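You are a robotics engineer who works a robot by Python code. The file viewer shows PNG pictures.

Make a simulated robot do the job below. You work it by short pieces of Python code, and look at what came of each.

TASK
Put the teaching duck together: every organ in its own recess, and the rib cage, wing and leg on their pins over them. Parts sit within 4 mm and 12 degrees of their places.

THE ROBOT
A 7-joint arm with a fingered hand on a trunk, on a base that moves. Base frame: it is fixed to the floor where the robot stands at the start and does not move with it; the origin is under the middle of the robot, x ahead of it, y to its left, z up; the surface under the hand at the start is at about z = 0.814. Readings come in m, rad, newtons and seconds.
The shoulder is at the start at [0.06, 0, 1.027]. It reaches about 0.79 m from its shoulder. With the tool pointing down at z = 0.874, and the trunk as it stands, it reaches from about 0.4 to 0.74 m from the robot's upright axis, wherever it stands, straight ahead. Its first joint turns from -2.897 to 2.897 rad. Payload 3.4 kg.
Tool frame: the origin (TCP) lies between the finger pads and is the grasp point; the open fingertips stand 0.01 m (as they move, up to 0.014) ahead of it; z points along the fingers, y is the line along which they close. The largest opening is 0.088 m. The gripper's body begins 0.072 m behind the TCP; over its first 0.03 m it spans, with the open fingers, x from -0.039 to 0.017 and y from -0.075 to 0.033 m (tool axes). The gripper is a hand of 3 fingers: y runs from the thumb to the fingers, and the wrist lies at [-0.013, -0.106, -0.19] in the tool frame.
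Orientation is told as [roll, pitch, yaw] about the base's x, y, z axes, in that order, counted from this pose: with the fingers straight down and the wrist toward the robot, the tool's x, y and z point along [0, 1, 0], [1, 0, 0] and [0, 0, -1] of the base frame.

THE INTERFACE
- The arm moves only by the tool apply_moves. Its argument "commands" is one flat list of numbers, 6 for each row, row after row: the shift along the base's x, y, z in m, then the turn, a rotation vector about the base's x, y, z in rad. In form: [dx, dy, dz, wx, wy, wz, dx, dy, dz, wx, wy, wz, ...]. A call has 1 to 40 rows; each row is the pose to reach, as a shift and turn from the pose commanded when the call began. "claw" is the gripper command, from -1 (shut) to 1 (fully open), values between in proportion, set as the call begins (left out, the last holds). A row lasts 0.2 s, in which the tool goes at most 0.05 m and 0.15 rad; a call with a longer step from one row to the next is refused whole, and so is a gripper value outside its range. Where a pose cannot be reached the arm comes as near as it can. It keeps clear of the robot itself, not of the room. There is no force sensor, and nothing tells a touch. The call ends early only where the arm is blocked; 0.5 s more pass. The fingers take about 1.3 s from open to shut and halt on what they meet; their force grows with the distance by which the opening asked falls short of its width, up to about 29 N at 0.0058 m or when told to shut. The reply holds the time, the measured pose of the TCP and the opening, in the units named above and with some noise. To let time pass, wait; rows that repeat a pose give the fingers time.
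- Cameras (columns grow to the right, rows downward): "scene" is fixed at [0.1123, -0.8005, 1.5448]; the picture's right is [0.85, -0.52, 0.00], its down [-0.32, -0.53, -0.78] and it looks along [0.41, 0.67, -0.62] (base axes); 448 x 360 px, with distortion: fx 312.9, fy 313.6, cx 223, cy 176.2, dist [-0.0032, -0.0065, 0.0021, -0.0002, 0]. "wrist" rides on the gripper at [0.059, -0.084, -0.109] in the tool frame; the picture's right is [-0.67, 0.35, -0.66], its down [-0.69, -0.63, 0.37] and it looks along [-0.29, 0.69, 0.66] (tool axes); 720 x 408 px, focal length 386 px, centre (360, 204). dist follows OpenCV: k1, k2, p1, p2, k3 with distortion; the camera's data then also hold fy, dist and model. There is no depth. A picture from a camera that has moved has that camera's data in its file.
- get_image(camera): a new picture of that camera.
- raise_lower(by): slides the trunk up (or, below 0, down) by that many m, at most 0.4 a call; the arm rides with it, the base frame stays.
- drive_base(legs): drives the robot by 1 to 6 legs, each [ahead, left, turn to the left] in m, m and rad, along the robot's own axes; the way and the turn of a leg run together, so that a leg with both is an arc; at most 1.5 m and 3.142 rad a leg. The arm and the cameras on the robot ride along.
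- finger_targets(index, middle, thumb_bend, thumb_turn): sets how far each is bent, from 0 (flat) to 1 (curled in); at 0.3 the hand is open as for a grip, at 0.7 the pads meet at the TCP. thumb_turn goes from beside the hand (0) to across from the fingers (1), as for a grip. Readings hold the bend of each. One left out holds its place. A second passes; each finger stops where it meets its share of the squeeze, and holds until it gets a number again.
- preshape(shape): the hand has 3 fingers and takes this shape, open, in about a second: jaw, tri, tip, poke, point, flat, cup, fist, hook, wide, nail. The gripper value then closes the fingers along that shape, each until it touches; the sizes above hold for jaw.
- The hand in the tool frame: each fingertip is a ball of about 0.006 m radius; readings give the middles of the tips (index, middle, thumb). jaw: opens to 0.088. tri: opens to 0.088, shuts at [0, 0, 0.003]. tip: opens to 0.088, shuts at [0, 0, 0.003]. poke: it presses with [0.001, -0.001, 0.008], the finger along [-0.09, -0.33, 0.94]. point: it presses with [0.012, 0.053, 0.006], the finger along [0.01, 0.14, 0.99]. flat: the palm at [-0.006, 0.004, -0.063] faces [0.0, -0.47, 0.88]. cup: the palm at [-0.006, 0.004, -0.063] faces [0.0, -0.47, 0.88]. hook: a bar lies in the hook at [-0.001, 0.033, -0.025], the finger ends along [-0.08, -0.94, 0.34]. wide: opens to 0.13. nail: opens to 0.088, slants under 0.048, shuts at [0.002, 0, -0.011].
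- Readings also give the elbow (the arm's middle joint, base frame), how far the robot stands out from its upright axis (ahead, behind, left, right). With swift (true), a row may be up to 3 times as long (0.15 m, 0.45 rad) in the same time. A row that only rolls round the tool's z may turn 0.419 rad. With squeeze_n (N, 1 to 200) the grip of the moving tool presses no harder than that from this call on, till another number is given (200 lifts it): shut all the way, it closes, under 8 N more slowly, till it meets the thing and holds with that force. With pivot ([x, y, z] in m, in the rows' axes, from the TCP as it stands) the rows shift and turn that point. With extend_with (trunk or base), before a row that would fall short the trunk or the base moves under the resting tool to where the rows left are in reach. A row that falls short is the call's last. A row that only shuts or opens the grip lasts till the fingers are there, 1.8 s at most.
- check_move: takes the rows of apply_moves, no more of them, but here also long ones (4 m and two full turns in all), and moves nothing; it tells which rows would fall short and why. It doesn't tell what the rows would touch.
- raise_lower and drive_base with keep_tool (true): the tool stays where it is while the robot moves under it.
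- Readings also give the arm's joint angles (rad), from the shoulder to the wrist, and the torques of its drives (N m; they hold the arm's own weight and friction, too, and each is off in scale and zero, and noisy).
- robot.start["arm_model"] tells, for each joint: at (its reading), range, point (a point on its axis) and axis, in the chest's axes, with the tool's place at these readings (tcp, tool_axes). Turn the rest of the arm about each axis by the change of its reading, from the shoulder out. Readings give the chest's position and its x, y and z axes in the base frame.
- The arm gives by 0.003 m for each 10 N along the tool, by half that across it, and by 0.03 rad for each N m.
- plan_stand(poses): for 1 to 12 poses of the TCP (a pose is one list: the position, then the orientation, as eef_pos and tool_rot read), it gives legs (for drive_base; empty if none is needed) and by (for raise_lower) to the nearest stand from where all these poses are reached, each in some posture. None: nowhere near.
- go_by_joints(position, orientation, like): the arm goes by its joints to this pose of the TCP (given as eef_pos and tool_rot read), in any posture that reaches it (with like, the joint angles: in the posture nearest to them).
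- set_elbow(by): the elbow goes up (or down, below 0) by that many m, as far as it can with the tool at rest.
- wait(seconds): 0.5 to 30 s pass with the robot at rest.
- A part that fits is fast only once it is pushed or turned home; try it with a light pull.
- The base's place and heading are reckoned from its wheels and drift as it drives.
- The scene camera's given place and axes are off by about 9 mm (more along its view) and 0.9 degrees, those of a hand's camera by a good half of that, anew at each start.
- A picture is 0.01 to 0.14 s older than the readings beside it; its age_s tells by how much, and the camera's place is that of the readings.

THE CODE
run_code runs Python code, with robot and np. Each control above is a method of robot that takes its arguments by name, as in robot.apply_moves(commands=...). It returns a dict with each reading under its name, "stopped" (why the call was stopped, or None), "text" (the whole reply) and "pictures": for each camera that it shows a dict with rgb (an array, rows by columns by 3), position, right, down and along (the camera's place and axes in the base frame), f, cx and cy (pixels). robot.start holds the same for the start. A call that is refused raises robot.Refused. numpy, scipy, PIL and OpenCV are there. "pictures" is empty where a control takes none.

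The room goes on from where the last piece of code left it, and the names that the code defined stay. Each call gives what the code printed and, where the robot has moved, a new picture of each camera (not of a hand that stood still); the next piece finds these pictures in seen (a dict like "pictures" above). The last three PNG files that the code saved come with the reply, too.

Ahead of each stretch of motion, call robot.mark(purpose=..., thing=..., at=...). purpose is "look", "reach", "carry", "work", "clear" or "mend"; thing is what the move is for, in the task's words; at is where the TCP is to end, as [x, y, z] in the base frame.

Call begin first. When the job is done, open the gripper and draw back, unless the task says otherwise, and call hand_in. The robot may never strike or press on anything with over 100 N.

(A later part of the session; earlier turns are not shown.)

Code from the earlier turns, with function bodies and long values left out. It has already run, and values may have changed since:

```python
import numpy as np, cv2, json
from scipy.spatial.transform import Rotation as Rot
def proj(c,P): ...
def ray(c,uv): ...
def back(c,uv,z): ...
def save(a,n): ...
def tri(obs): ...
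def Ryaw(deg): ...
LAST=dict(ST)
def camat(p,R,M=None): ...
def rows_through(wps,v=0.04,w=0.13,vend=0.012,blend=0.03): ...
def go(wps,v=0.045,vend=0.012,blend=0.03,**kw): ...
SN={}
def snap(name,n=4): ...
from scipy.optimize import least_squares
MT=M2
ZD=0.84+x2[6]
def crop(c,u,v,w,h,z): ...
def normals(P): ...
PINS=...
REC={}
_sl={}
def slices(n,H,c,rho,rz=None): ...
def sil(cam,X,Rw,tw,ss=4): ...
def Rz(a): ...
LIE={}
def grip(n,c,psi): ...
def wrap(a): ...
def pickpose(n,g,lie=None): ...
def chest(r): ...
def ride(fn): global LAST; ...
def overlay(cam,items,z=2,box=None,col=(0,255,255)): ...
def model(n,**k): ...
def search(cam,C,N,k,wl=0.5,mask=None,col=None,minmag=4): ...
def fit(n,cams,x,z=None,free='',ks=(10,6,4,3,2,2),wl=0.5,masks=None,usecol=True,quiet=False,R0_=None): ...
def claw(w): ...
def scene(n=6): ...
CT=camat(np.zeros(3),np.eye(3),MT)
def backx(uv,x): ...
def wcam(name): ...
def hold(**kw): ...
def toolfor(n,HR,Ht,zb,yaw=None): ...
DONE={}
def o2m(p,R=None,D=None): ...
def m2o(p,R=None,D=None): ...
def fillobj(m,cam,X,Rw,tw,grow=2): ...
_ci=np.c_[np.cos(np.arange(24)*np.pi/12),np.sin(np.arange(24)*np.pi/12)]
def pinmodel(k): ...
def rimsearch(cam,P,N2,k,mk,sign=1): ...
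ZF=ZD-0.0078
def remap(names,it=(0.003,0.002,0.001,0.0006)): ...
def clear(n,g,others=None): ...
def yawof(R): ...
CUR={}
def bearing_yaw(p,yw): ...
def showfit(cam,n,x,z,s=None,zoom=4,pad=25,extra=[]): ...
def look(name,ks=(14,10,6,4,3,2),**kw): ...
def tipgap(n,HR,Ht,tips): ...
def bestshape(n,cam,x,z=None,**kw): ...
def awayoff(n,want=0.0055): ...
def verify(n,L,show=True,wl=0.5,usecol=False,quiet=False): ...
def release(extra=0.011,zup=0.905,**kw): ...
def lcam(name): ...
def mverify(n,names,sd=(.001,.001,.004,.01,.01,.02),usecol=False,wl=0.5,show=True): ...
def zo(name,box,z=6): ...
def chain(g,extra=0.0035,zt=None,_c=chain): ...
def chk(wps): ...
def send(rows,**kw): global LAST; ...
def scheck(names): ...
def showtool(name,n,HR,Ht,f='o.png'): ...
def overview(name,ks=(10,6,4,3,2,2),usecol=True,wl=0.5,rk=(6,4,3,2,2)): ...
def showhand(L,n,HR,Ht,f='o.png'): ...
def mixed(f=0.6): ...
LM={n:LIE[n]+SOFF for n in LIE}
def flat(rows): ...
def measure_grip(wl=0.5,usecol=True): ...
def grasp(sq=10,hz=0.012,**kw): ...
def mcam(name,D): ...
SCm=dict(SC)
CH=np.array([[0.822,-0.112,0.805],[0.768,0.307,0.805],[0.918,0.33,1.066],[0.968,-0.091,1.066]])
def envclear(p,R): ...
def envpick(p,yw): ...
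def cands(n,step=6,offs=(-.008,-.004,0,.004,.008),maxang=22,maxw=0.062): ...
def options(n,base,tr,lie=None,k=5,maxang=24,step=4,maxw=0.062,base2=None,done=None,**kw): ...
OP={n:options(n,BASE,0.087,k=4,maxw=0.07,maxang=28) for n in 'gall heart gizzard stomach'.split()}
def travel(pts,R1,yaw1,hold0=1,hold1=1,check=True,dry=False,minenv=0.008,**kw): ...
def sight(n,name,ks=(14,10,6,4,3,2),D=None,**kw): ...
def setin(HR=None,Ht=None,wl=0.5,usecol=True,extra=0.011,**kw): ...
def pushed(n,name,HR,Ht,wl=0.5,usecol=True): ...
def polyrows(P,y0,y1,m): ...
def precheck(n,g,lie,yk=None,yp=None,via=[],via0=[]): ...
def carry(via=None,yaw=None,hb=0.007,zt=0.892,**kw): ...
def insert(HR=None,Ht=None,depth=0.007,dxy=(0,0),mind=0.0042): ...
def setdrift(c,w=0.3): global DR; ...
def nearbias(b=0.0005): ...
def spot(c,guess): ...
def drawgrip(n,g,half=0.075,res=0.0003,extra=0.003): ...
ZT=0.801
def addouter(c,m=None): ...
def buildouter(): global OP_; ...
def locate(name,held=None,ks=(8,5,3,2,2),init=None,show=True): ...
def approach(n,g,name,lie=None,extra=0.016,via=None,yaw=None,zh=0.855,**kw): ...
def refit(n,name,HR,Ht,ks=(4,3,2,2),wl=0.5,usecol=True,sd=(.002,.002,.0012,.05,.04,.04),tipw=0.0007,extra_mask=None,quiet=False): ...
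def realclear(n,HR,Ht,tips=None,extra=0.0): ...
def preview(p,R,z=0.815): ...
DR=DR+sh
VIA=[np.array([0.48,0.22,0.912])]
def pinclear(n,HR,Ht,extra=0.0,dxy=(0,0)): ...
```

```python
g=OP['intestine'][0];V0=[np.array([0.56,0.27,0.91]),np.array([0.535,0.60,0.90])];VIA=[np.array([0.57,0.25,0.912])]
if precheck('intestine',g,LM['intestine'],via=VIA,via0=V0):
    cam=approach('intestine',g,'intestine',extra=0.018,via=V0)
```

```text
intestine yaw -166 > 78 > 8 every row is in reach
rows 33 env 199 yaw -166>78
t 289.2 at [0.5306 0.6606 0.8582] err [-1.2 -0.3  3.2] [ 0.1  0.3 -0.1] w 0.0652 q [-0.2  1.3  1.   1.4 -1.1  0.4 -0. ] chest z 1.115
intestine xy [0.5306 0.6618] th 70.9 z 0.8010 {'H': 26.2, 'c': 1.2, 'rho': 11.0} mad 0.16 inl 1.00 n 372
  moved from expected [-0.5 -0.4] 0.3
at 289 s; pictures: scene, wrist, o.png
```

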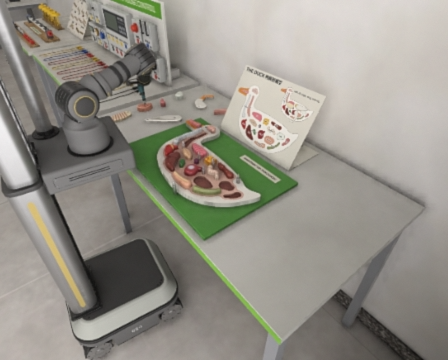

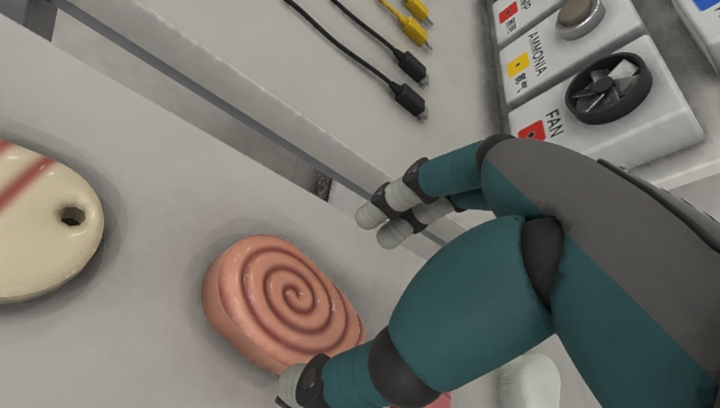

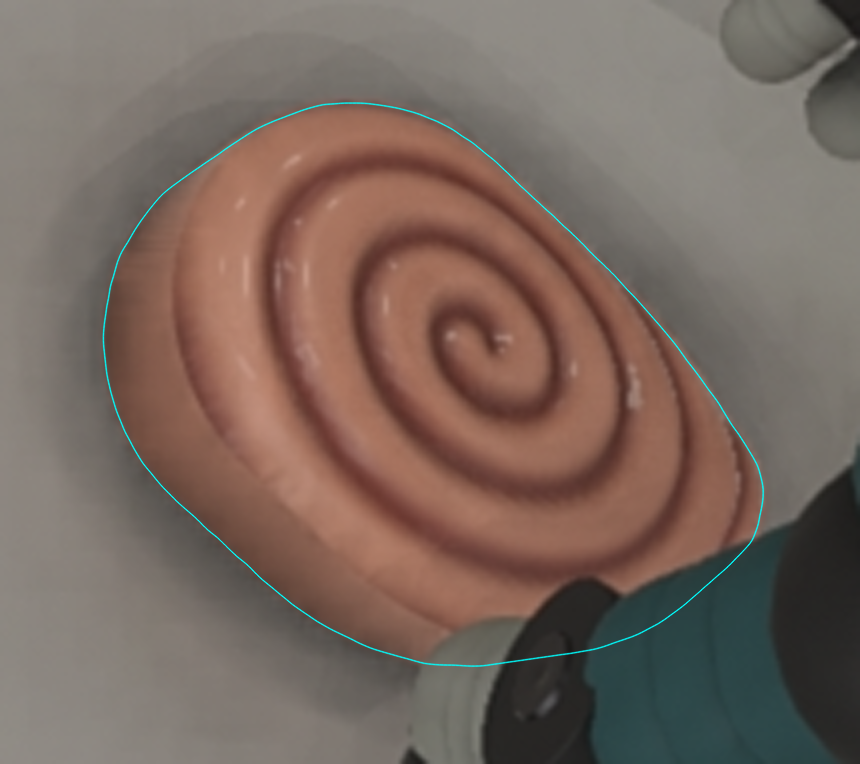

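```python
def occl_parts(cam,held=None):
    base=cam['mask'].copy()
    for k,p in PINS.items(): fillobj(base,cam,pinmodel(k),np.eye(3),np.r_[p,ZD if k!='leg_k' else ZD],3)
    if held: fillobj(base,CT,model(held[0]),held[1],held[2],5)
    for X,R,t in COVERS_ON: fillobj(base,cam,X,R,t,4)
    parts={}
    for n,x in DONE.items():
        m=np.zeros_like(base);X=model(n);X=[X[0]+[0,0,0.008],X[0]+[0,0,0.009]]+X[2:];fillobj(m,cam,X,np.eye(3),np.r_[x[:2],ZF],3);parts[n]=m
    return base,parts
COVERS_ON=[]
def locate(name,held=None,ks=(8,5,3,2,2),init=None,show=True):
    cam=wcam(name);p0,R_=o2m(*SN[name]['tp']);d0=np.array([0.0005,-0.0005,0.0015,0,0,0.]);d=d0.copy() if init is None else np.array(init,float)
    def mk(d):
        c=camat(p0+d[:3],Rot.from_rotvec(d[3:]).as_matrix()@R_,MT);c['rgb']=cam['rgb'];c['mask']=cam['mask'];return c
    cp0=mk(d)['position'];v=OP_[:,:2]-cp0[:2];vis=(-(OP_[:,2:4]*v).sum(1)>0.015)|(OP_[:,4]>0.5)
    cur=[(P,normals(P),None) for n,P in REC.items() if n not in DONE]+[(OP_[vis,:2],OP_[vis,2:4],None)]
    for n in DONE:
        if n in('windpipe','oviduct','egg','brain'):continue
        P=REC[n];N=normals(P);v=cp0-np.c_[P,np.full(len(P),ZD)];k=((N*v[:,:2]).sum(1)/v[:,2]>0.15)&(np.linalg.norm(v,axis=1)<0.3)
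        if k.sum()>5:cur.append((P[k],N[k],n))
    for it,k in enumerate(ks):
        c=mk(d)
        if it in(0,len(ks)-3):
            base,parts=occl_parts(c,held);cnt=sum(parts.values());m=base|(cnt>0).astype(np.uint8)
        S=[rimsearch(c,P,N,k,m if n is None else base|((cnt-parts[n])>0).astype(np.uint8),1) for P,N,n in cur];P3,N,E=[np.concatenate([s[i] for s in S]) for i in range(3)]
        w=np.r_[np.concatenate([np.full(len(s[0]),1 if q[2] is None else 0.4) for s,q in zip(S,cur)]),np.ones(6)]
        def res(d): return np.r_[((proj(mk(d),P3)-E)*N).sum(1),(d-d0)/np.array([.01,.01,.0008,.002,.002,.01])*max(1,k/2)*1.5]
        def loss(z):
            f=max(0.5,k/4)**2;r=np.array([f*np.log1p(z/f),1/(1+z/f),-1/f/(1+z/f)**2]);r[0,-6:]=z[-6:];r[1,-6:]=1;r[2,-6:]=0;return r*w
        so=least_squares(res,d,loss=loss,x_scale=0.001);d=so.x
    r=so.fun[:-6];c=mk(d);c['tool']=(p0+d[:3],Rot.from_rotvec(d[3:]).as_matrix()@R_);c['name']=name;c['occ']=m;c['E']=E;SN[name]['loc']=c['tool']
    print('locate d mm',np.round(d[:3]*1e3,1),'deg',np.round(np.degrees(d[3:]),2),'mad %.2f inl %.2f n %d+%d'%(np.median(np.abs(r)),np.mean(np.abs(r)<1),(w[:-6]==1).sum(),(w<1).sum()),'filled rims bias %.2f'%(np.median(r[w[:-6]<1]) if (w<1).any() else 0))
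    return c
locate('oviduct_v');locate('pancreas_v')
if grasp(hz=0.013,sq=12):
    print(realclear('intestine',CUR['HR'],CUR['Ht'],extra=0.0045),pinclear('intestine',CUR['HR'],CUR['Ht'],0.0045))
    L=carry(via=VIA,yaw=8,hb=0.008,wl=0.8)
```

```text
locate d mm [0.7 0.3 1. ] deg [ 0.06 -0.02 -0.1 ] mad 0.10 inl 1.00 n 561+136 filled rims bias -0.16
locate d mm [ 0.7 -0.7  1.8] deg [-0.02  0.02  0.  ] mad 0.15 inl 0.98 n 174+51 filled rims bias -0.31
t 290.5 at [0.5312 0.6593 0.8193] err [-1.  -1.3  4.1] [-0.1  0.4 -0. ] w 0.0652 q [-0.3  1.3  0.9  1.3 -1.1  0.4 -0.1] chest z 1.115
t 292.8 at [0.5308 0.6606 0.8184] err [-1.4  0.   3.2] [-0.1  0.4 -0. ] w 0.0404 q [-0.3  1.3  0.9  1.3 -1.1  0.4 -0.1] chest z 1.115
intestine xy [0.5295 0.6614] th 70.7 z 0.8010 {'H': 22.7, 'c': 1.2, 'rho': 6.0} mad 0.14 inl 1.00 n 271
  pushed [-1.1 -0.4] -0.2 Ht [ 1.8  0.3 16.1]
in hand change mm [ 0.1 -0.3 -0.5] deg [-0.3 -0.7  0.5] grow px -0.0 bottom moved [-0.1 -0.2 -0.4] gaps [-2.1 -2.6 -2. ] h [12.6 12.4 14.2] mad 0.14 inl 1.00 n 272
grip ok True tilt 1.2
('caeca', np.float64(1.6)) ('leg_n', np.float64(20.5), array([ 41.4,  32.3, -27. ]))
rows 23 env 192 yaw 79>8
t 298.5 at [ 0.4893 -0.038   0.8568] err [-2.9  1.8  2.4] [ 0.5 -0.1  0.4] w 0.0394 q [ 2.   1.1  1.1  2.1 -1.   0.4 -0.5] chest z 1.1131
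in hand change mm [-0.1 -0.2  0.8] deg [0.4 2.3 1.3] grow px -0.0 bottom moved [ 0.4 -0.2  0.7] gaps [-2.1 -2.3 -2.1] h [13.3 13.6 14.8] mad 0.23 inl 0.99 n 276
locate d mm [ 0.1 -0.5  1.5] deg [-0.03  0.03 -0.16] mad 0.13 inl 1.00 n 120+147 filled rims bias -0.01
drift [-3.6  2.9] 0.08 dz 3.2
intestine off mm [-1.87  1.11] bottom over top mm 9.1 rot deg [ 0.5 -0.1  0.2]
intestine off mm [-2.13  1.52] bottom over top mm 8.4 rot deg [ 2.7  0.6 -1.1]
at 298 s; pictures: scene, wrist, g.png, o.png
```

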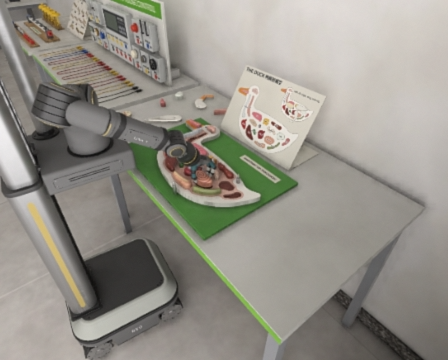

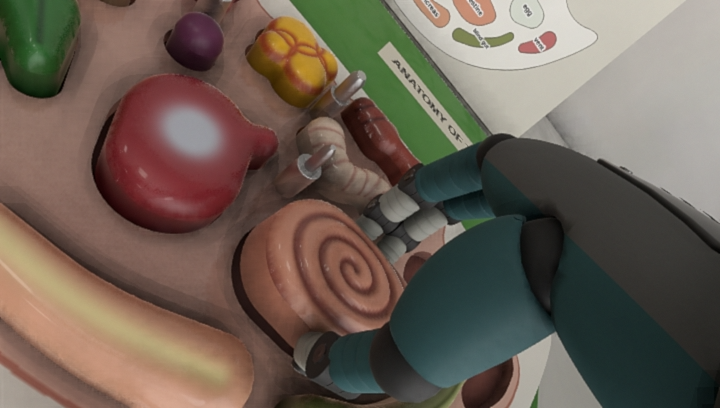

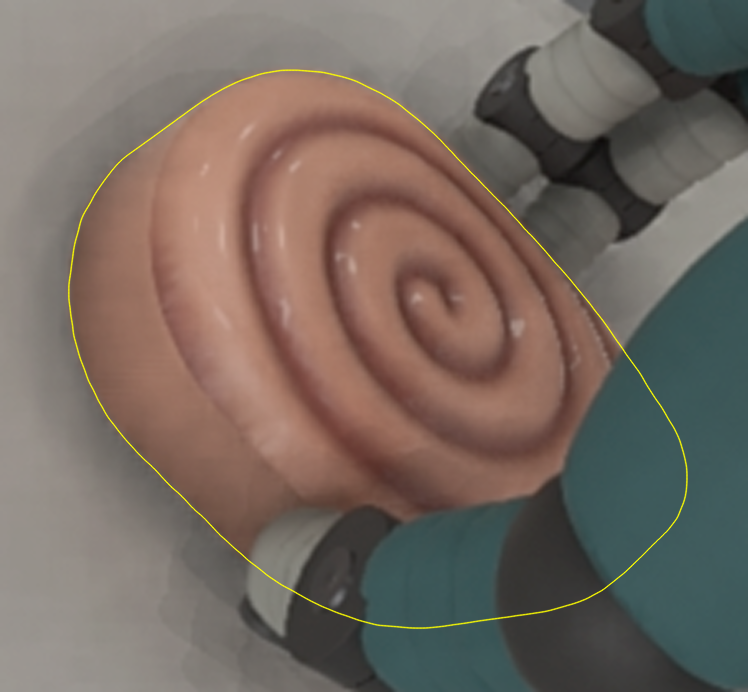

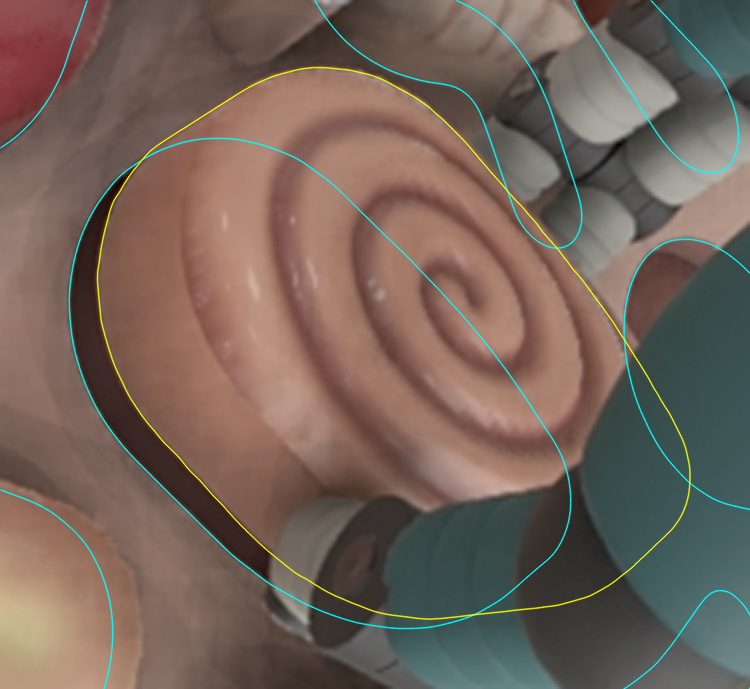

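```python
L=setin(dxy=nearbias(0.0002),extra=0.008,wl=0.8)
print(LAST['elbow'])
c=wcam('intestine_h');c=mcam('intestine_h',DR)
c0=back(mcam('d0',[-0.0018,0.002,0]),np.array([138,0.]),0.81);print(c0)
save(np.hstack([crop(SN['intestine_h'],470,320,120,88,5),crop(SN['intestine_g'],440,320,120,88,5)]),'c.png')
```

```text
t 299.7 at [ 0.4923 -0.0405  0.8427] err [-1.8 -0.   3.4] [ 0.4  0.2 -0.2] w 0.0394 q [ 1.9  1.1  1.   2.1 -1.1  0.3 -0.4] chest z 1.113
locate d mm [ 1.6 -0.4  1.8] deg [ 0.02 -0.02 -0.2 ] mad 0.12 inl 0.99 n 63+121 filled rims bias -0.06
intestine off mm [ 0.01 -0.21] bottom over top mm -6.2 rot deg [-0.   0.2 -0.6]
outline shift px: median -0.5, 20/80% -1.3 -0.2, n 97
t 300.9 at [ 0.4926 -0.041   0.8429] err [-1.5 -0.5  3.6] [ 0.4  0.2 -0.2] w 0.0507 q [ 1.9  1.1  1.   2.1 -1.1  0.3 -0.4] chest z 1.1131
t 302.4 at [ 0.4921 -0.0401  0.908 ] err [-2.   0.4  3. ] [ 0.3  0.1 -0.2] w 0.05 q [ 2.   1.   1.3  2.2 -0.9  0.4 -0.5] chest z 1.1131
locate d mm [ 1.9 -1.8  1.6] deg [ 0.02  0.04 -0.18] mad 0.10 inl 1.00 n 159+293 filled rims bias -0.06
seat intestine mm [-0.  -0.2  1.1] deg [ 1.6 -0.9  1.4] mad 0.67 n 192
[0.1222, -0.0162, 1.2463]
[0.73212787 0.67811313 0.81      ]
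at 302 s; pictures: scene, wrist, v.png, c.png
```

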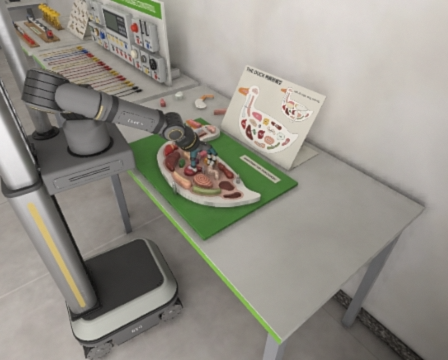

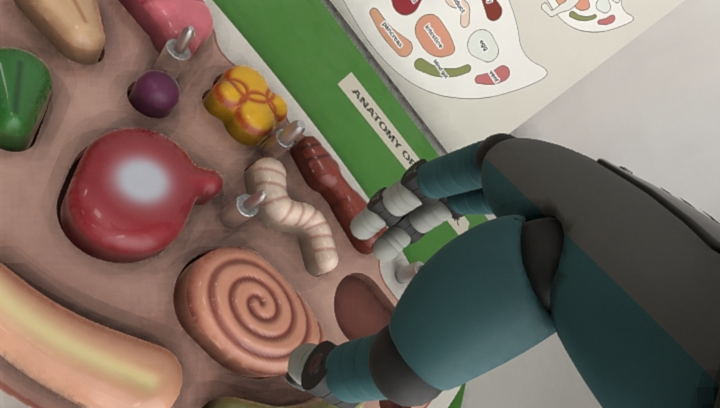

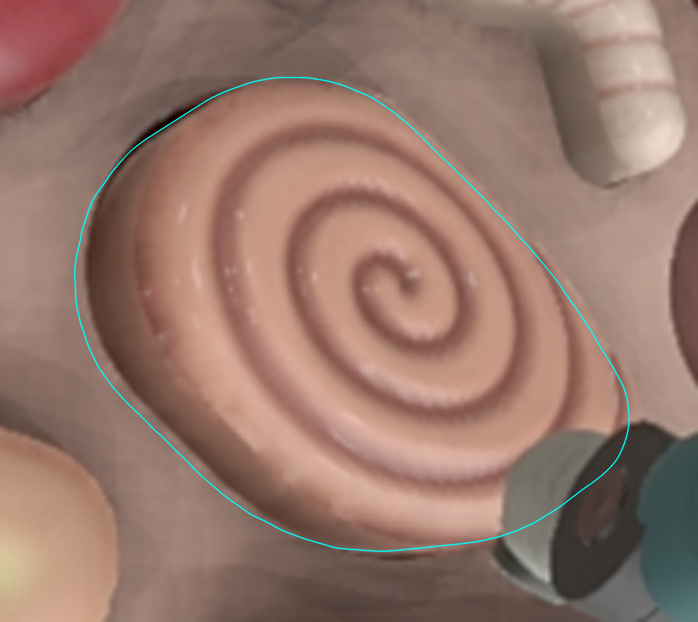

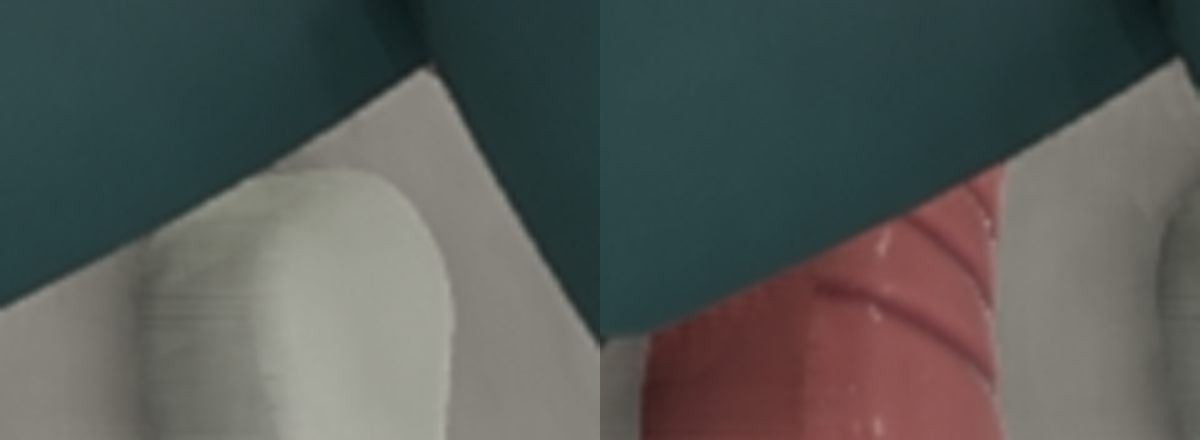

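```python
Lb=lcam('brain_v');Lt=lcam('tongue_v')
for L_,q in((Lb,(335,8)),(Lb,(410,128)),(Lt,(350,10)),(Lt,(440,150))):
    P=back(L_,np.array(q,float),0.8025);print(np.round(P,3),'to my wall line',round((np.array([1.059,-0.168])-P[:2])@[0.993,0.115],3))
print('chart BL',tri([(Lb,(289,228)),(lcam('brain_o'),(329,195)),(Lt,(373,293))]))
for L_,q in((Lb,(640,2)),(Lt,(719,87))):
    d=ray(L_,np.array(q,float));nrm=np.cross(CH[1]-CH[0],CH[3]-CH[0]);t=(CH[0]-L_['position'])@nrm/(d@nrm);print('left edge',np.round(L_['position']+t*d,3))
_sl.clear();remap(['gullet','egg','cloaca'])
sight('gullet','brain_v',D=[-0.0008,0.0009,0]);sight('gullet','brain_o',D=[-0.0008,0.0009,0])
LM['egg']=LIE['egg']+[0.003,0.008,0]
cs=[mcam('intestine_h',[-0.0018,0.002,0]),mcam('d0',[-0.0018,0.002,0]),SCm]
for a in (-60,-30,0,30,60,90,120,150,180,210,240,270):
    x,z,s_=fit('egg',cs,[LM['egg'][0],LM['egg'][1],np.radians(a)],ks=(12,8,6,4,3,2),wl=1.5,usecol=False,quiet=True);e=[]
    for c in cs:
        C_,N_,_=sil(c,model('egg'),Rz(x[2]),np.r_[x[:2],ZT]);E,ok,b=search(c,C_,N_,3,1.5,c.get('mask'));e.append(np.minimum(np.linalg.norm(E-C_,axis=1),2)[ok].mean() if ok.any() else 9)
    print(a,np.round(x[:2],3),round(wrap(np.degrees(x[2]))),np.round(e,2),end=' | ')
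print()
for B in ((0.28,0.30),(0.32,0.30),(0.35,0.30)):
    print(B);options('gullet',B,0.087,k=3,offs=np.arange(-.012,.0121,.004));options('cloaca',B,0.087,k=2)
```

```text
[0.962 0.51  0.802] to my wall line 0.018
[0.986 0.354 0.802] to my wall line 0.013
[0.957 0.58  0.802] to my wall line 0.016
[0.982 0.386 0.802] to my wall line 0.013
chart BL (array([0.76429236, 0.30271034, 0.80504141]), [array([-0.4, -2. ]), array([1.6, 1.4]), array([-0.8,  0.7])])
left edge [0.891 0.322 1.024]
left edge [0.897 0.321 1.035]
gullet xy [0.8725 0.41  ] th 148.7 z 0.8010 {'H': 27.3, 'c': 1.2, 'rho': 11.0} mad 0.13 inl 0.98 n 318
  vs plan [-0.8 -0.7] 0.1
gullet xy [0.8731 0.411 ] th 148.8 z 0.8010 {'H': 27.1, 'c': 1.2, 'rho': 11.0} mad 0.08 inl 0.97 n 311
  vs plan [0.6 1.1] 0.1
-60 [0.735 0.701] -33 [0.77 0.6  1.36] | -30 [0.737 0.708] 15 [1.29 0.81 1.62] | 0 [0.737 0.708] 15 [1.3  0.8  1.67] | 30 [0.737 0.714] -2 [0.97 0.87 1.67] | 60 [0.737 0.714] -2 [0.95 0.85 1.67] | 90 [0.738 0.698] 130 [1.2  0.33 1.01] | 120 [0.737 0.707] 147 [1.06 1.41 1.44] | 150 [0.738 0.698] 130 [1.21 0.33 1.01] | 180 [0.738 0.701] 150 [1.17 0.99 1.2 ] | 210 [0.738 0.701] 149 [1.21 1.14 1.17] | 240 [0.732 0.709] -154 [0.86 0.48 1.57] | 270 [0.736 0.703] 154 [1.34 1.29 1.4 ] | 
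(0.28, 0.3)
gullet 0 pick -75 place 136 o12 w22 q18 pin44 windp-5 reach 9/21 env 29 s9.0
gullet 1 pick -103 place 108 o0 w19 q8 pin56 windp-9 reach -29/36 env 9 s12.5
gullet 2 pick 52 place -96 o12 w18 q20 pin49 windp-7 reach 90/29 env -6 s15.1
cloaca 0 pick 173 place -100 o0 w22 q13 pin33 caeca27 reach 16/156 env 168 s2.4
cloaca 1 pick 145 place -128 o4 w28 q19 pin20 caeca43 reach 65/115 env 186 s3.8
(0.32, 0.3)
gullet 0 pick -95 place 116 o0 w19 q11 pin59 windp-9 reach 22/-5 env 17 s9.3
gullet 1 pick -123 place 88 o-12 w17 q12 pin61 windp-9 reach -21/9 env 7 s14.1
gullet 2 pick 52 place -96 o12 w18 q20 pin49 windp-7 reach 129/-10 env -6 s17.1
cloaca 0 pick 173 place -100 o0 w22 q13 pin33 caeca27 reach 45/148 env 168 s2.4
cloaca 1 pick 73 place 160 o0 w57 q22 pin49 caeca2 reach 115/9 env 211 s3.8
(0.35, 0.3)
gullet 0 pick -95 place 116 o0 w19 q11 pin59 windp-9 reach 49/-35 env 17 s12.3
gullet 1 pick -123 place 88 o-12 w17 q12 pin61 windp-9 reach 6/-21 env 7 s14.0
gullet 2 pick 52 place -96 o12 w18 q20 pin49 windp-7 reach 158/-40 env -6 s20.0
cloaca 0 pick 173 place -100 o0 w22 q13 pin33 caeca27 reach 66/136 env 168 s2.4
cloaca 1 pick -102 place -16 o0 w58 q15 pin38 caeca11 reach 8/130 env 223 s3.5
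at 302 s; pictures: none, as the robot has not moved
```

```python
c=dict(CT);c['rgb']=SN['gall_g']['rgb'];tp_=np.array(SN['gall_g']['read']['fingertips']);print(tp_)
its=[]
th=tp_[2,1];s_=(0.05+th)/0.028
def circ(P,r): 
    d=P-CT['position'];d/=np.linalg.norm(d);a=np.cross(d,[0,0,1]);a/=np.linalg.norm(a);b=np.cross(d,a);return proj(CT,P+r*(_ci[:,:1]*a+_ci[:,1:]*b))
for P,r in (([0,th,0.0025],.006),([0,th-0.005*s_,0.0025-.011],.0085),([0,-0.033+(th+0.023)*0.3,0.0025-.044],.011)): its.append((circ(np.array(P),r),(255,255,0)))
f=tp_[0,1];s_=(0.05-f)/0.028
for P,r in (([.005,f,.003],.006),([.006,f-0.002+0.010*s_,.003-.011],.0075),([.008,f-0.006+0.021*s_,.003-.03],.009)): its.append((circ(np.array(P),r),(0,255,255)))
c['rgb']=(255*(c['rgb']/255.)**0.6).astype(np.uint8)
save(overlay(c,its,5,(290,170,450,385)),'c.png')
print('pivot',[np.round(backx((337,321),x)*1e3,1) for x in(0.006,0.008)])
al=[g for g in cands('gullet',step=2,offs=np.arange(-.016,.0161,.004),maxang=18) if 250<g['a']<320]
for o in np.arange(-.016,.0161,.004):
    b=[g for g in al if abs(g['off']-o)<1e-5]
    if b:
        g=min(b,key=lambda g:g['q']);print(round(o*1e3),wrap(g['a']),np.round(g['ang']),'windpipe %.1f'%(g['d']['windpipe']*1e3),'lung %.1f'%(g['d']['lung']*1e3),'pin %.0f'%(g['dp']*1e3),'range',wrap(min(h['a'] for h in b)),wrap(max(h['a'] for h in b)),'pick',round(wrap(g['a']+148.8)))
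save(np.hstack([drawgrip('gullet',min([g for g in al if abs(g['off']-o)<1e-5],key=lambda g:g['q']),half=0.06,res=0.00025,extra=-0.002) for o in (0,-0.012)]),'o.png')
```

```text
[[ 0.0053  0.0143  0.003 ]
 [-0.0102  0.0156  0.0029]
 [ 0.0001 -0.0125  0.0025]]
pivot [array([  6. , -22.2, -13.2]), array([  8. , -24.3, -16.7])]
-16 -62 [2. 6. 3.] windpipe -1.6 lung 6.9 pin 38 range -72 -42 pick 87
-12 -62 [-3.  7.  3.] windpipe -2.4 lung 10.1 pin 42 range -76 -46 pick 87
-8 -68 [-1.  7.  2.] windpipe -3.9 lung 11.5 pin 43 range -78 -48 pick 81
-4 -68 [-6. 12.  2.] windpipe -4.6 lung 14.8 pin 46 range -82 -50 pick 81
0 -70 [-2.  7.  7.] windpipe -5.4 lung 17.5 pin 49 range -82 -56 pick 79
4 -68 [-10.   3.   8.] windpipe -5.8 lung 21.1 pin 54 range -88 -62 pick 81
8 -80 [-3. 10. -0.] windpipe -6.9 lung 20.7 pin 52 range -88 -68 pick 69
12 -78 [-7.  7. 10.] windpipe -7.0 lung 24.4 pin 57 range -94 -70 pick 71
16 -84 [5. 9. 6.] windpipe -6.9 lung 25.6 pin 58 range -94 -72 pick 65
at 302 s; pictures: c.png, o.png
```

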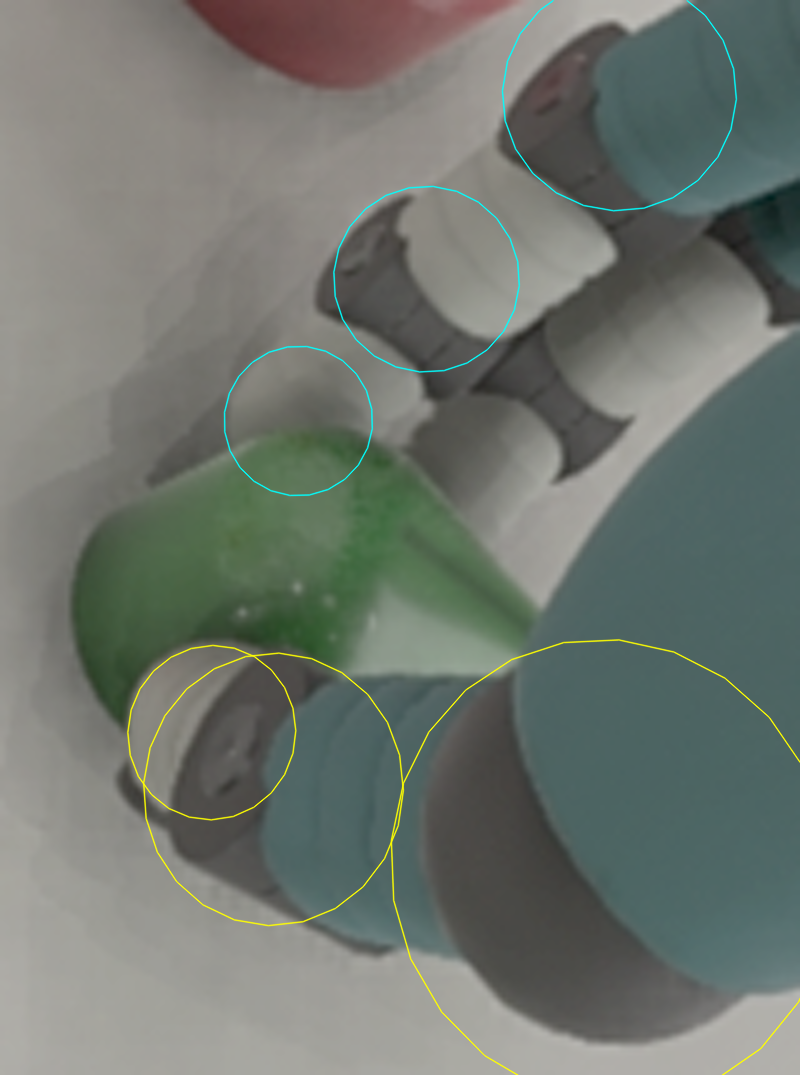

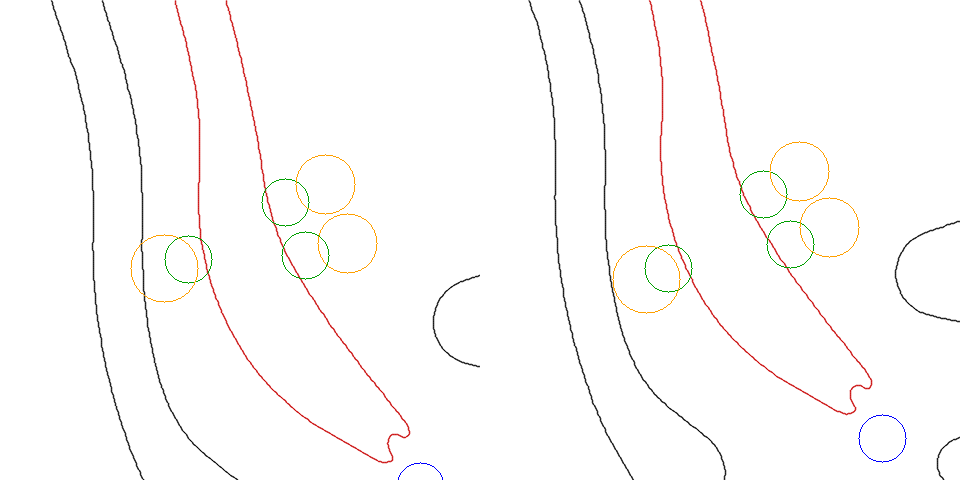

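```python
import inspect
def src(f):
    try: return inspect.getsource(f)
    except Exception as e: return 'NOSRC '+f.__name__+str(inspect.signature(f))
names=[k for k,v in globals().items() if inspect.isfunction(v) and v.__module__ in (None,'__main__',globals().get('__name__'))]
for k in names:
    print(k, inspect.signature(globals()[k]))
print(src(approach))
```

```text
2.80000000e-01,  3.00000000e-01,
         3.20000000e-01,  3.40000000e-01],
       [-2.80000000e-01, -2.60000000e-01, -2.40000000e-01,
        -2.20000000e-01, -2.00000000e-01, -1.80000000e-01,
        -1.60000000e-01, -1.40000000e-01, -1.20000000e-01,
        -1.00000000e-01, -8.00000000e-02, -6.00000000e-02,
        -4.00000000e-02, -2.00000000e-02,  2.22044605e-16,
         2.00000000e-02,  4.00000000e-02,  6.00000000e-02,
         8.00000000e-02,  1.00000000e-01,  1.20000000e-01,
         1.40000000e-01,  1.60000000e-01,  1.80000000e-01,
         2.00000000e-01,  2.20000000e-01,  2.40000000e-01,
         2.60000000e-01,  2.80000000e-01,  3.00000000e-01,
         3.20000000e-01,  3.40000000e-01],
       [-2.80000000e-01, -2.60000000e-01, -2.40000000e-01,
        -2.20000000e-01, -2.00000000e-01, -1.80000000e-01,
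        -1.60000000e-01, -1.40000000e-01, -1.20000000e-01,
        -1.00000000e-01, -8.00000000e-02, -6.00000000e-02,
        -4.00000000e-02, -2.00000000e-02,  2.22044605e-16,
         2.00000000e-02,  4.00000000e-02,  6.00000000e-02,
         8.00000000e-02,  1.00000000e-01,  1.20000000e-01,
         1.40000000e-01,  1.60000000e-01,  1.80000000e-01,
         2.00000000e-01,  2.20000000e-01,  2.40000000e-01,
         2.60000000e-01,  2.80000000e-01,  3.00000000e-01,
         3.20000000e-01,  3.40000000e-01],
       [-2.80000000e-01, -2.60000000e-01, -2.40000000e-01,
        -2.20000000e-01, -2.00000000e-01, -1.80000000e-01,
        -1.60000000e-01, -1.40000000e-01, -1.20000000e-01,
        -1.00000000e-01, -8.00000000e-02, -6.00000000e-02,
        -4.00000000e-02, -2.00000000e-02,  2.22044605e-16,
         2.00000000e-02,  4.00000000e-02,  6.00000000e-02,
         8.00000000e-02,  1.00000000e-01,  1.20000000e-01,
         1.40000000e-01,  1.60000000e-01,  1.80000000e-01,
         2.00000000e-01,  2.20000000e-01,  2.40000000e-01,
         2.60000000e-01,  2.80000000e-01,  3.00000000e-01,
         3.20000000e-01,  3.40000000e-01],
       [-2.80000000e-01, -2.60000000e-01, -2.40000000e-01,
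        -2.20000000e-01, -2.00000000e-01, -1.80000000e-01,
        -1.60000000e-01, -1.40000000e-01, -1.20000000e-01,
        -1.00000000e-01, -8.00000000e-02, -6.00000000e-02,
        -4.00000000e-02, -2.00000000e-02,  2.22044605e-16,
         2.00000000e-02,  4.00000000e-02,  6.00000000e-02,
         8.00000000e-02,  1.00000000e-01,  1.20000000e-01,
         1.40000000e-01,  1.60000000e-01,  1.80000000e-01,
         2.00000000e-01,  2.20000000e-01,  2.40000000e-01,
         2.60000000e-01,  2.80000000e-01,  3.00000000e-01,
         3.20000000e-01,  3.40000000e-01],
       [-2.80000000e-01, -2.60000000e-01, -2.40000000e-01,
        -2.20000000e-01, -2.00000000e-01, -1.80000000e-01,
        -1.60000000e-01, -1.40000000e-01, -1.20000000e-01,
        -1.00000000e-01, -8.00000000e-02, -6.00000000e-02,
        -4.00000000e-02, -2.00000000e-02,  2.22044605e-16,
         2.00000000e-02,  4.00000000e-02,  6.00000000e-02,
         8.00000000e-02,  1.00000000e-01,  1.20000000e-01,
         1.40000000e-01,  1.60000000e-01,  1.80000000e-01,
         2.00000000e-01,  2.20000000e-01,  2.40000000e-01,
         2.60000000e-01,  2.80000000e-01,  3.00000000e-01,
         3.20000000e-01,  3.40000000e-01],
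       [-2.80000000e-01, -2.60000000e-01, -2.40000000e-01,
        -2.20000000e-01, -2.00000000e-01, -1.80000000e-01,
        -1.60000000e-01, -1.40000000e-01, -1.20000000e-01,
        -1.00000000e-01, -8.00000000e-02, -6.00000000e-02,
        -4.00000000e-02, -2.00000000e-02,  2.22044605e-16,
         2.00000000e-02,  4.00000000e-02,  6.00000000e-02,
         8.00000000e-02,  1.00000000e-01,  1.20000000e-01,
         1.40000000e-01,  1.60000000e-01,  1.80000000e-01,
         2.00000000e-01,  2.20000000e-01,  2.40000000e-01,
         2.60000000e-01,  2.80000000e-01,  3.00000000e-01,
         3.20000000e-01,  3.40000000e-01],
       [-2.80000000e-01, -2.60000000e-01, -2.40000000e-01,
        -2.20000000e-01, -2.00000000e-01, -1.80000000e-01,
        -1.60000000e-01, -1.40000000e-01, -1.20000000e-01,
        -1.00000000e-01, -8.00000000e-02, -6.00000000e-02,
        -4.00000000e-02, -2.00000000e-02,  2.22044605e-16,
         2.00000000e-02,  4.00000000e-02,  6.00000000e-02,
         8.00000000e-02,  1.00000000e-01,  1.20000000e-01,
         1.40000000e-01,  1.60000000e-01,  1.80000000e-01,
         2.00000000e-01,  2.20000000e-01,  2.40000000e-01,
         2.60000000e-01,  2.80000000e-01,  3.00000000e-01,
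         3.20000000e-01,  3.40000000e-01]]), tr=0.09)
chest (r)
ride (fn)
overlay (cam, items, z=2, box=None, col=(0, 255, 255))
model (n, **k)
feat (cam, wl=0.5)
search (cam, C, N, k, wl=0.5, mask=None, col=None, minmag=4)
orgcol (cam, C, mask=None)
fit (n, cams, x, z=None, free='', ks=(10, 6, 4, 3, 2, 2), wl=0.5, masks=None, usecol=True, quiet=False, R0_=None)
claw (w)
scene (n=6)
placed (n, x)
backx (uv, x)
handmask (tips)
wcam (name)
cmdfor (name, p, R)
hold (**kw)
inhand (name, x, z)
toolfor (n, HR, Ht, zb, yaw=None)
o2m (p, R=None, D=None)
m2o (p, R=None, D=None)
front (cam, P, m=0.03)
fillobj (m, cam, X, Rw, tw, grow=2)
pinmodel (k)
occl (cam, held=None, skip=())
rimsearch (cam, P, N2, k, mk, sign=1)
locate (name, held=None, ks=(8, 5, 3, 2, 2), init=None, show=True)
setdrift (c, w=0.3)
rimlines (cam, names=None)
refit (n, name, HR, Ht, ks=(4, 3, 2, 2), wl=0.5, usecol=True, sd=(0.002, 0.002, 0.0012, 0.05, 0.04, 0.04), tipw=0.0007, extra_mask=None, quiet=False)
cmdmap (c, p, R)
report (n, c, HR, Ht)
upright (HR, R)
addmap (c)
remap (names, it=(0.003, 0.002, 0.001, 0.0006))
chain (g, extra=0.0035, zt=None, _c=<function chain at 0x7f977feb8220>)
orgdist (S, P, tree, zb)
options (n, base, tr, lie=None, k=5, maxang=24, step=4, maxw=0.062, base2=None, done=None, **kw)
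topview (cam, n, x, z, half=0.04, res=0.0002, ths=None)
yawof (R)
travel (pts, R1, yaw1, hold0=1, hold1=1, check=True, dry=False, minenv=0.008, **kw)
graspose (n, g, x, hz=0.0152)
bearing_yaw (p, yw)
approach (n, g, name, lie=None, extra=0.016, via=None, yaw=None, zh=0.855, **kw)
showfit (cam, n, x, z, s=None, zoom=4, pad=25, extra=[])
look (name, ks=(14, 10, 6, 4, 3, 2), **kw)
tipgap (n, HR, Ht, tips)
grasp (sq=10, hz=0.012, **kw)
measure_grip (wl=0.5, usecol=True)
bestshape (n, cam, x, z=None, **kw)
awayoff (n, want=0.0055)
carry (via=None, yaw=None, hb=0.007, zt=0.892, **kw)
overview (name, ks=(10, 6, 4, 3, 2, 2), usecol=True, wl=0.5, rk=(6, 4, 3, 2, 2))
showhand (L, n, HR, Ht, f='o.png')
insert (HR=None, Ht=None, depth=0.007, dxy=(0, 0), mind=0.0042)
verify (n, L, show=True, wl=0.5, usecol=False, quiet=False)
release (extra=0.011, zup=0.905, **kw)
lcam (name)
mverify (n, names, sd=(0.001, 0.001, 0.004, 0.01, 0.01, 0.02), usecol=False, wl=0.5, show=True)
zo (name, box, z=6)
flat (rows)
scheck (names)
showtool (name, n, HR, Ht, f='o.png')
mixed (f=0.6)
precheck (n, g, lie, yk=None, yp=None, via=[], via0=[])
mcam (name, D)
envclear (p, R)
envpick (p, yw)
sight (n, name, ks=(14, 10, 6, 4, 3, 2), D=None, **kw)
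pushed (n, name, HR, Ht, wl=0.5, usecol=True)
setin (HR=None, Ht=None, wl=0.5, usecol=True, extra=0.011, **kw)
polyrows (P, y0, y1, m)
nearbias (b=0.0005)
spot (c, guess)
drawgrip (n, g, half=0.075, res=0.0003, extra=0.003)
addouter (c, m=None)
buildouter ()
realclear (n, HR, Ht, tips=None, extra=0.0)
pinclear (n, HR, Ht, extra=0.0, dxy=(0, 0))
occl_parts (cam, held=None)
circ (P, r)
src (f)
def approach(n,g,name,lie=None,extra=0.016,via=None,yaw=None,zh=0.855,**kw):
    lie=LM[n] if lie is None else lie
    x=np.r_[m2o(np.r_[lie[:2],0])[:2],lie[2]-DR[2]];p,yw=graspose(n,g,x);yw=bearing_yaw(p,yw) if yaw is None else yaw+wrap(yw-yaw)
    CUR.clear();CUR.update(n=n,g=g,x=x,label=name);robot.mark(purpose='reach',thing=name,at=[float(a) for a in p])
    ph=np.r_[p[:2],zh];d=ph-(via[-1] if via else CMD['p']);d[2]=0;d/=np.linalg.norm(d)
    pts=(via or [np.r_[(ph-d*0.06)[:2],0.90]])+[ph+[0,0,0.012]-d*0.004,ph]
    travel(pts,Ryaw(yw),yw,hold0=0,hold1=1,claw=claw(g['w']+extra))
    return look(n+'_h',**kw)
at 302 s; pictures: none, as the robot has not moved
```

```python
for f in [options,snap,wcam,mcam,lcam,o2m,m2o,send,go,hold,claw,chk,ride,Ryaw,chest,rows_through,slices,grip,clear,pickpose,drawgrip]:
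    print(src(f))
sc=scene(8);save(cv2.resize(sc['rgb'],None,fx=3,fy=3,interpolation=cv2.INTER_CUBIC),'sc.png')
```

```text
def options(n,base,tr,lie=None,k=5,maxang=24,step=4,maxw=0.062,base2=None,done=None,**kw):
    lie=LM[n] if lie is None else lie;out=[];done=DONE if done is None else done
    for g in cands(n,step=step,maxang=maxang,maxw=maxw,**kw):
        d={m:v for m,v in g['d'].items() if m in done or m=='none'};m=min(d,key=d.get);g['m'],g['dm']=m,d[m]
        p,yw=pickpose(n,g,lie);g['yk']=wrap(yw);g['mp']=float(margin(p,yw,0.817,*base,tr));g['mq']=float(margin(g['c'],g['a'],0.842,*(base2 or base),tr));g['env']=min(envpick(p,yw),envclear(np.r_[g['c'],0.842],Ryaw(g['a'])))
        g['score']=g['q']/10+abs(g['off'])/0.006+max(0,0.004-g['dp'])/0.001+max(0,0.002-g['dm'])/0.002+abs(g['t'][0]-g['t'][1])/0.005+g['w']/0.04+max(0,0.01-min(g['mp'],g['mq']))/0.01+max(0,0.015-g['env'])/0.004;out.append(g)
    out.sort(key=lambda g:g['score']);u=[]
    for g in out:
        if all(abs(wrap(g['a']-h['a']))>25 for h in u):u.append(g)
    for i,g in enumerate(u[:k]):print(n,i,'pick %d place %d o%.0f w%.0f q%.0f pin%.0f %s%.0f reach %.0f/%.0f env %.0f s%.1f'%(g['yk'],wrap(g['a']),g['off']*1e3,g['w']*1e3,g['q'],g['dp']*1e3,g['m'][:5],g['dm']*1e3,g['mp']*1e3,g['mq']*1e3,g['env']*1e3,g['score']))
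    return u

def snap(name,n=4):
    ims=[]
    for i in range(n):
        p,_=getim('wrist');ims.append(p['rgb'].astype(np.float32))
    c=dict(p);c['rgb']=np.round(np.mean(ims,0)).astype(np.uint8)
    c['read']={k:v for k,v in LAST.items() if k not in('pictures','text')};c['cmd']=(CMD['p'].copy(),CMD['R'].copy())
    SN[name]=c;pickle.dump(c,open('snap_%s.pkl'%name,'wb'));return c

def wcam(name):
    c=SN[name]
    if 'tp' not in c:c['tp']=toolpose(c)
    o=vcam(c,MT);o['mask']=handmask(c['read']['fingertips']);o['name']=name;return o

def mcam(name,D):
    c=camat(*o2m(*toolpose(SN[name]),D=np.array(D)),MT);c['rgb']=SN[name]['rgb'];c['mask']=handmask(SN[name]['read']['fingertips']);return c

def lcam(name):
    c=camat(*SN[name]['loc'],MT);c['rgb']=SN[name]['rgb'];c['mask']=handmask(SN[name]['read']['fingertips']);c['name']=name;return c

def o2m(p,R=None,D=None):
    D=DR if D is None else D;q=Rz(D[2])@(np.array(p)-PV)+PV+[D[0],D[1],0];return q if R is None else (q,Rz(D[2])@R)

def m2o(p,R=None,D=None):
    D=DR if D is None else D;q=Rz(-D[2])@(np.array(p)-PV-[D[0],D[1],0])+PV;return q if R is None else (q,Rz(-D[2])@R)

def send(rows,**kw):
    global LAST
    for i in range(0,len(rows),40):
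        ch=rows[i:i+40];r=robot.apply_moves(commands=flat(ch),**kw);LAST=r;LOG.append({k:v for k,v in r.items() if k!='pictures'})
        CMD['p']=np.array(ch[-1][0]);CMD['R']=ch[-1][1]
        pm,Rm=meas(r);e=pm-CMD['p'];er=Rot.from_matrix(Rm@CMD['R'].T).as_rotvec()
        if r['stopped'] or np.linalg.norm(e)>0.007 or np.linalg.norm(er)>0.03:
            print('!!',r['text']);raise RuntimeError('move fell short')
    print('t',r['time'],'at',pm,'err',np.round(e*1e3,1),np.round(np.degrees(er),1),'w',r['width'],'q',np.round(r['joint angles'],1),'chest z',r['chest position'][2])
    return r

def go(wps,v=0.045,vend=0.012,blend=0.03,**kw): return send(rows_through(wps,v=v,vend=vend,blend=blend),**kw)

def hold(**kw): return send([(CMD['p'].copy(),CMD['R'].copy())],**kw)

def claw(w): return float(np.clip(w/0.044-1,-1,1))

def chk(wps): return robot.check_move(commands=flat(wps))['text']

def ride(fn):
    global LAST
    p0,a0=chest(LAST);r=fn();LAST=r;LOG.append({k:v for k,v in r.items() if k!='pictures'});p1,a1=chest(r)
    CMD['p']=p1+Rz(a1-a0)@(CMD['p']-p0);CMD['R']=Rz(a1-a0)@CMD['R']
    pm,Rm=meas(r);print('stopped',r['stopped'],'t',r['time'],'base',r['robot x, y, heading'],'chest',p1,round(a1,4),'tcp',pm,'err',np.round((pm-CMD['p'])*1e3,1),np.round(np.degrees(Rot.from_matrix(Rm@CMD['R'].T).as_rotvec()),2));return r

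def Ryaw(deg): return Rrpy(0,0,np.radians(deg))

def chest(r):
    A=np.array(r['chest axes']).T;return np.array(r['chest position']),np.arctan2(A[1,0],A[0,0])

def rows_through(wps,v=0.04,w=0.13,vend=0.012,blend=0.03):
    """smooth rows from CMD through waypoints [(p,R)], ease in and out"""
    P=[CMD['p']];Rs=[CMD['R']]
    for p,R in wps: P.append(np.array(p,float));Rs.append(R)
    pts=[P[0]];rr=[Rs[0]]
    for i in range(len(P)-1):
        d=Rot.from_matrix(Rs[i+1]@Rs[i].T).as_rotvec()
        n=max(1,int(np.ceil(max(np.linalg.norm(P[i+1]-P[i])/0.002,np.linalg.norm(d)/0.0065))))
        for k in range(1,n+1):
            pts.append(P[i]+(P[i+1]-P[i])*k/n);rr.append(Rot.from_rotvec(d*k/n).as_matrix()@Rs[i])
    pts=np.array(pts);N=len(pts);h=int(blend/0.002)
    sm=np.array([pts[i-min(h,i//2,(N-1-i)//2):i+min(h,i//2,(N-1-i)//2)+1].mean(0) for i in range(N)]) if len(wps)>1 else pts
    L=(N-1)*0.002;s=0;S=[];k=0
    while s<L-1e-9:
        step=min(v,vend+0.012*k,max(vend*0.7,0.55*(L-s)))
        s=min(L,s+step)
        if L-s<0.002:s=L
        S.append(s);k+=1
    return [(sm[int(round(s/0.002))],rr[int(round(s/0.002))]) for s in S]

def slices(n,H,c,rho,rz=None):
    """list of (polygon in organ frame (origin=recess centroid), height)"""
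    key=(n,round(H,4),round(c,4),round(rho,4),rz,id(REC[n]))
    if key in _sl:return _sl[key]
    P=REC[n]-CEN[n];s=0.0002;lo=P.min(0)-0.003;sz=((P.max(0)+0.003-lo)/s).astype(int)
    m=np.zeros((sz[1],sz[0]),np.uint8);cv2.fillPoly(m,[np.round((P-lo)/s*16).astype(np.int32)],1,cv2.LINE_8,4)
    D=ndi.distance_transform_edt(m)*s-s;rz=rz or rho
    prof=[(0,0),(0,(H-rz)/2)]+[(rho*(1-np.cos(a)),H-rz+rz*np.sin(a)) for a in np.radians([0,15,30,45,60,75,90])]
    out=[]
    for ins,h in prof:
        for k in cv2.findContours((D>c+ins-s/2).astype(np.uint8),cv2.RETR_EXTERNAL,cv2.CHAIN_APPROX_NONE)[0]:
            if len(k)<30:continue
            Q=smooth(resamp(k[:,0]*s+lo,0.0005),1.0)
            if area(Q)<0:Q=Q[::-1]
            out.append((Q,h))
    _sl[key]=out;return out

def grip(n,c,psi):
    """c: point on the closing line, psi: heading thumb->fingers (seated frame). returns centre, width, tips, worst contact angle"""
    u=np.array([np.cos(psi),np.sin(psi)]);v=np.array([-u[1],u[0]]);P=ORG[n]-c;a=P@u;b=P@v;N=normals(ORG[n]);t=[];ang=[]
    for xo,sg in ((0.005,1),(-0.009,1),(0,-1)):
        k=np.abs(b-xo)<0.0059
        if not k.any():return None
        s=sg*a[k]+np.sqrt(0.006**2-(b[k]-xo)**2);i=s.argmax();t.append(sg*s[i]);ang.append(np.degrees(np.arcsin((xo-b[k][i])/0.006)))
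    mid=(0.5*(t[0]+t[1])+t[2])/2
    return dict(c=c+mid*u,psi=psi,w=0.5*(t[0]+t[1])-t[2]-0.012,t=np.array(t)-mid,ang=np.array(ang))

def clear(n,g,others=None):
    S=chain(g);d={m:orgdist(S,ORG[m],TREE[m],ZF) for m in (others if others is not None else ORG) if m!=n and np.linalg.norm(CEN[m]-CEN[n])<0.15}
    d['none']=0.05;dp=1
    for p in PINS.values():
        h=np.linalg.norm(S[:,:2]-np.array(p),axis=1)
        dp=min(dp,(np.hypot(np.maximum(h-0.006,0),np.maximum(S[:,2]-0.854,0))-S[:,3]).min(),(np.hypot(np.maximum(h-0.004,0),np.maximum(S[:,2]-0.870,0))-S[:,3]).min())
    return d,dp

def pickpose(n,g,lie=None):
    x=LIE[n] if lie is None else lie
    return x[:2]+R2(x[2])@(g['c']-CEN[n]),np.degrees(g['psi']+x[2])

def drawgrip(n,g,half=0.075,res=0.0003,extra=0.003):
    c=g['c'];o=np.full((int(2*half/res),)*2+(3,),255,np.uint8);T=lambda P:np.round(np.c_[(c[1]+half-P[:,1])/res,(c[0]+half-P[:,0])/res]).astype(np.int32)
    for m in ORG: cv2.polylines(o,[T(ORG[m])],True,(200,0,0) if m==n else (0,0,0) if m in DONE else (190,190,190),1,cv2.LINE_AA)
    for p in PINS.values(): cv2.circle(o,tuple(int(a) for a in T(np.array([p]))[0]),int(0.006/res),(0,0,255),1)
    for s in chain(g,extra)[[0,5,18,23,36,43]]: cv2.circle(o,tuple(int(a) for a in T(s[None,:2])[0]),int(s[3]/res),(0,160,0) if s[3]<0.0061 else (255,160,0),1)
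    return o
at 302 s; pictures: sc.png
```

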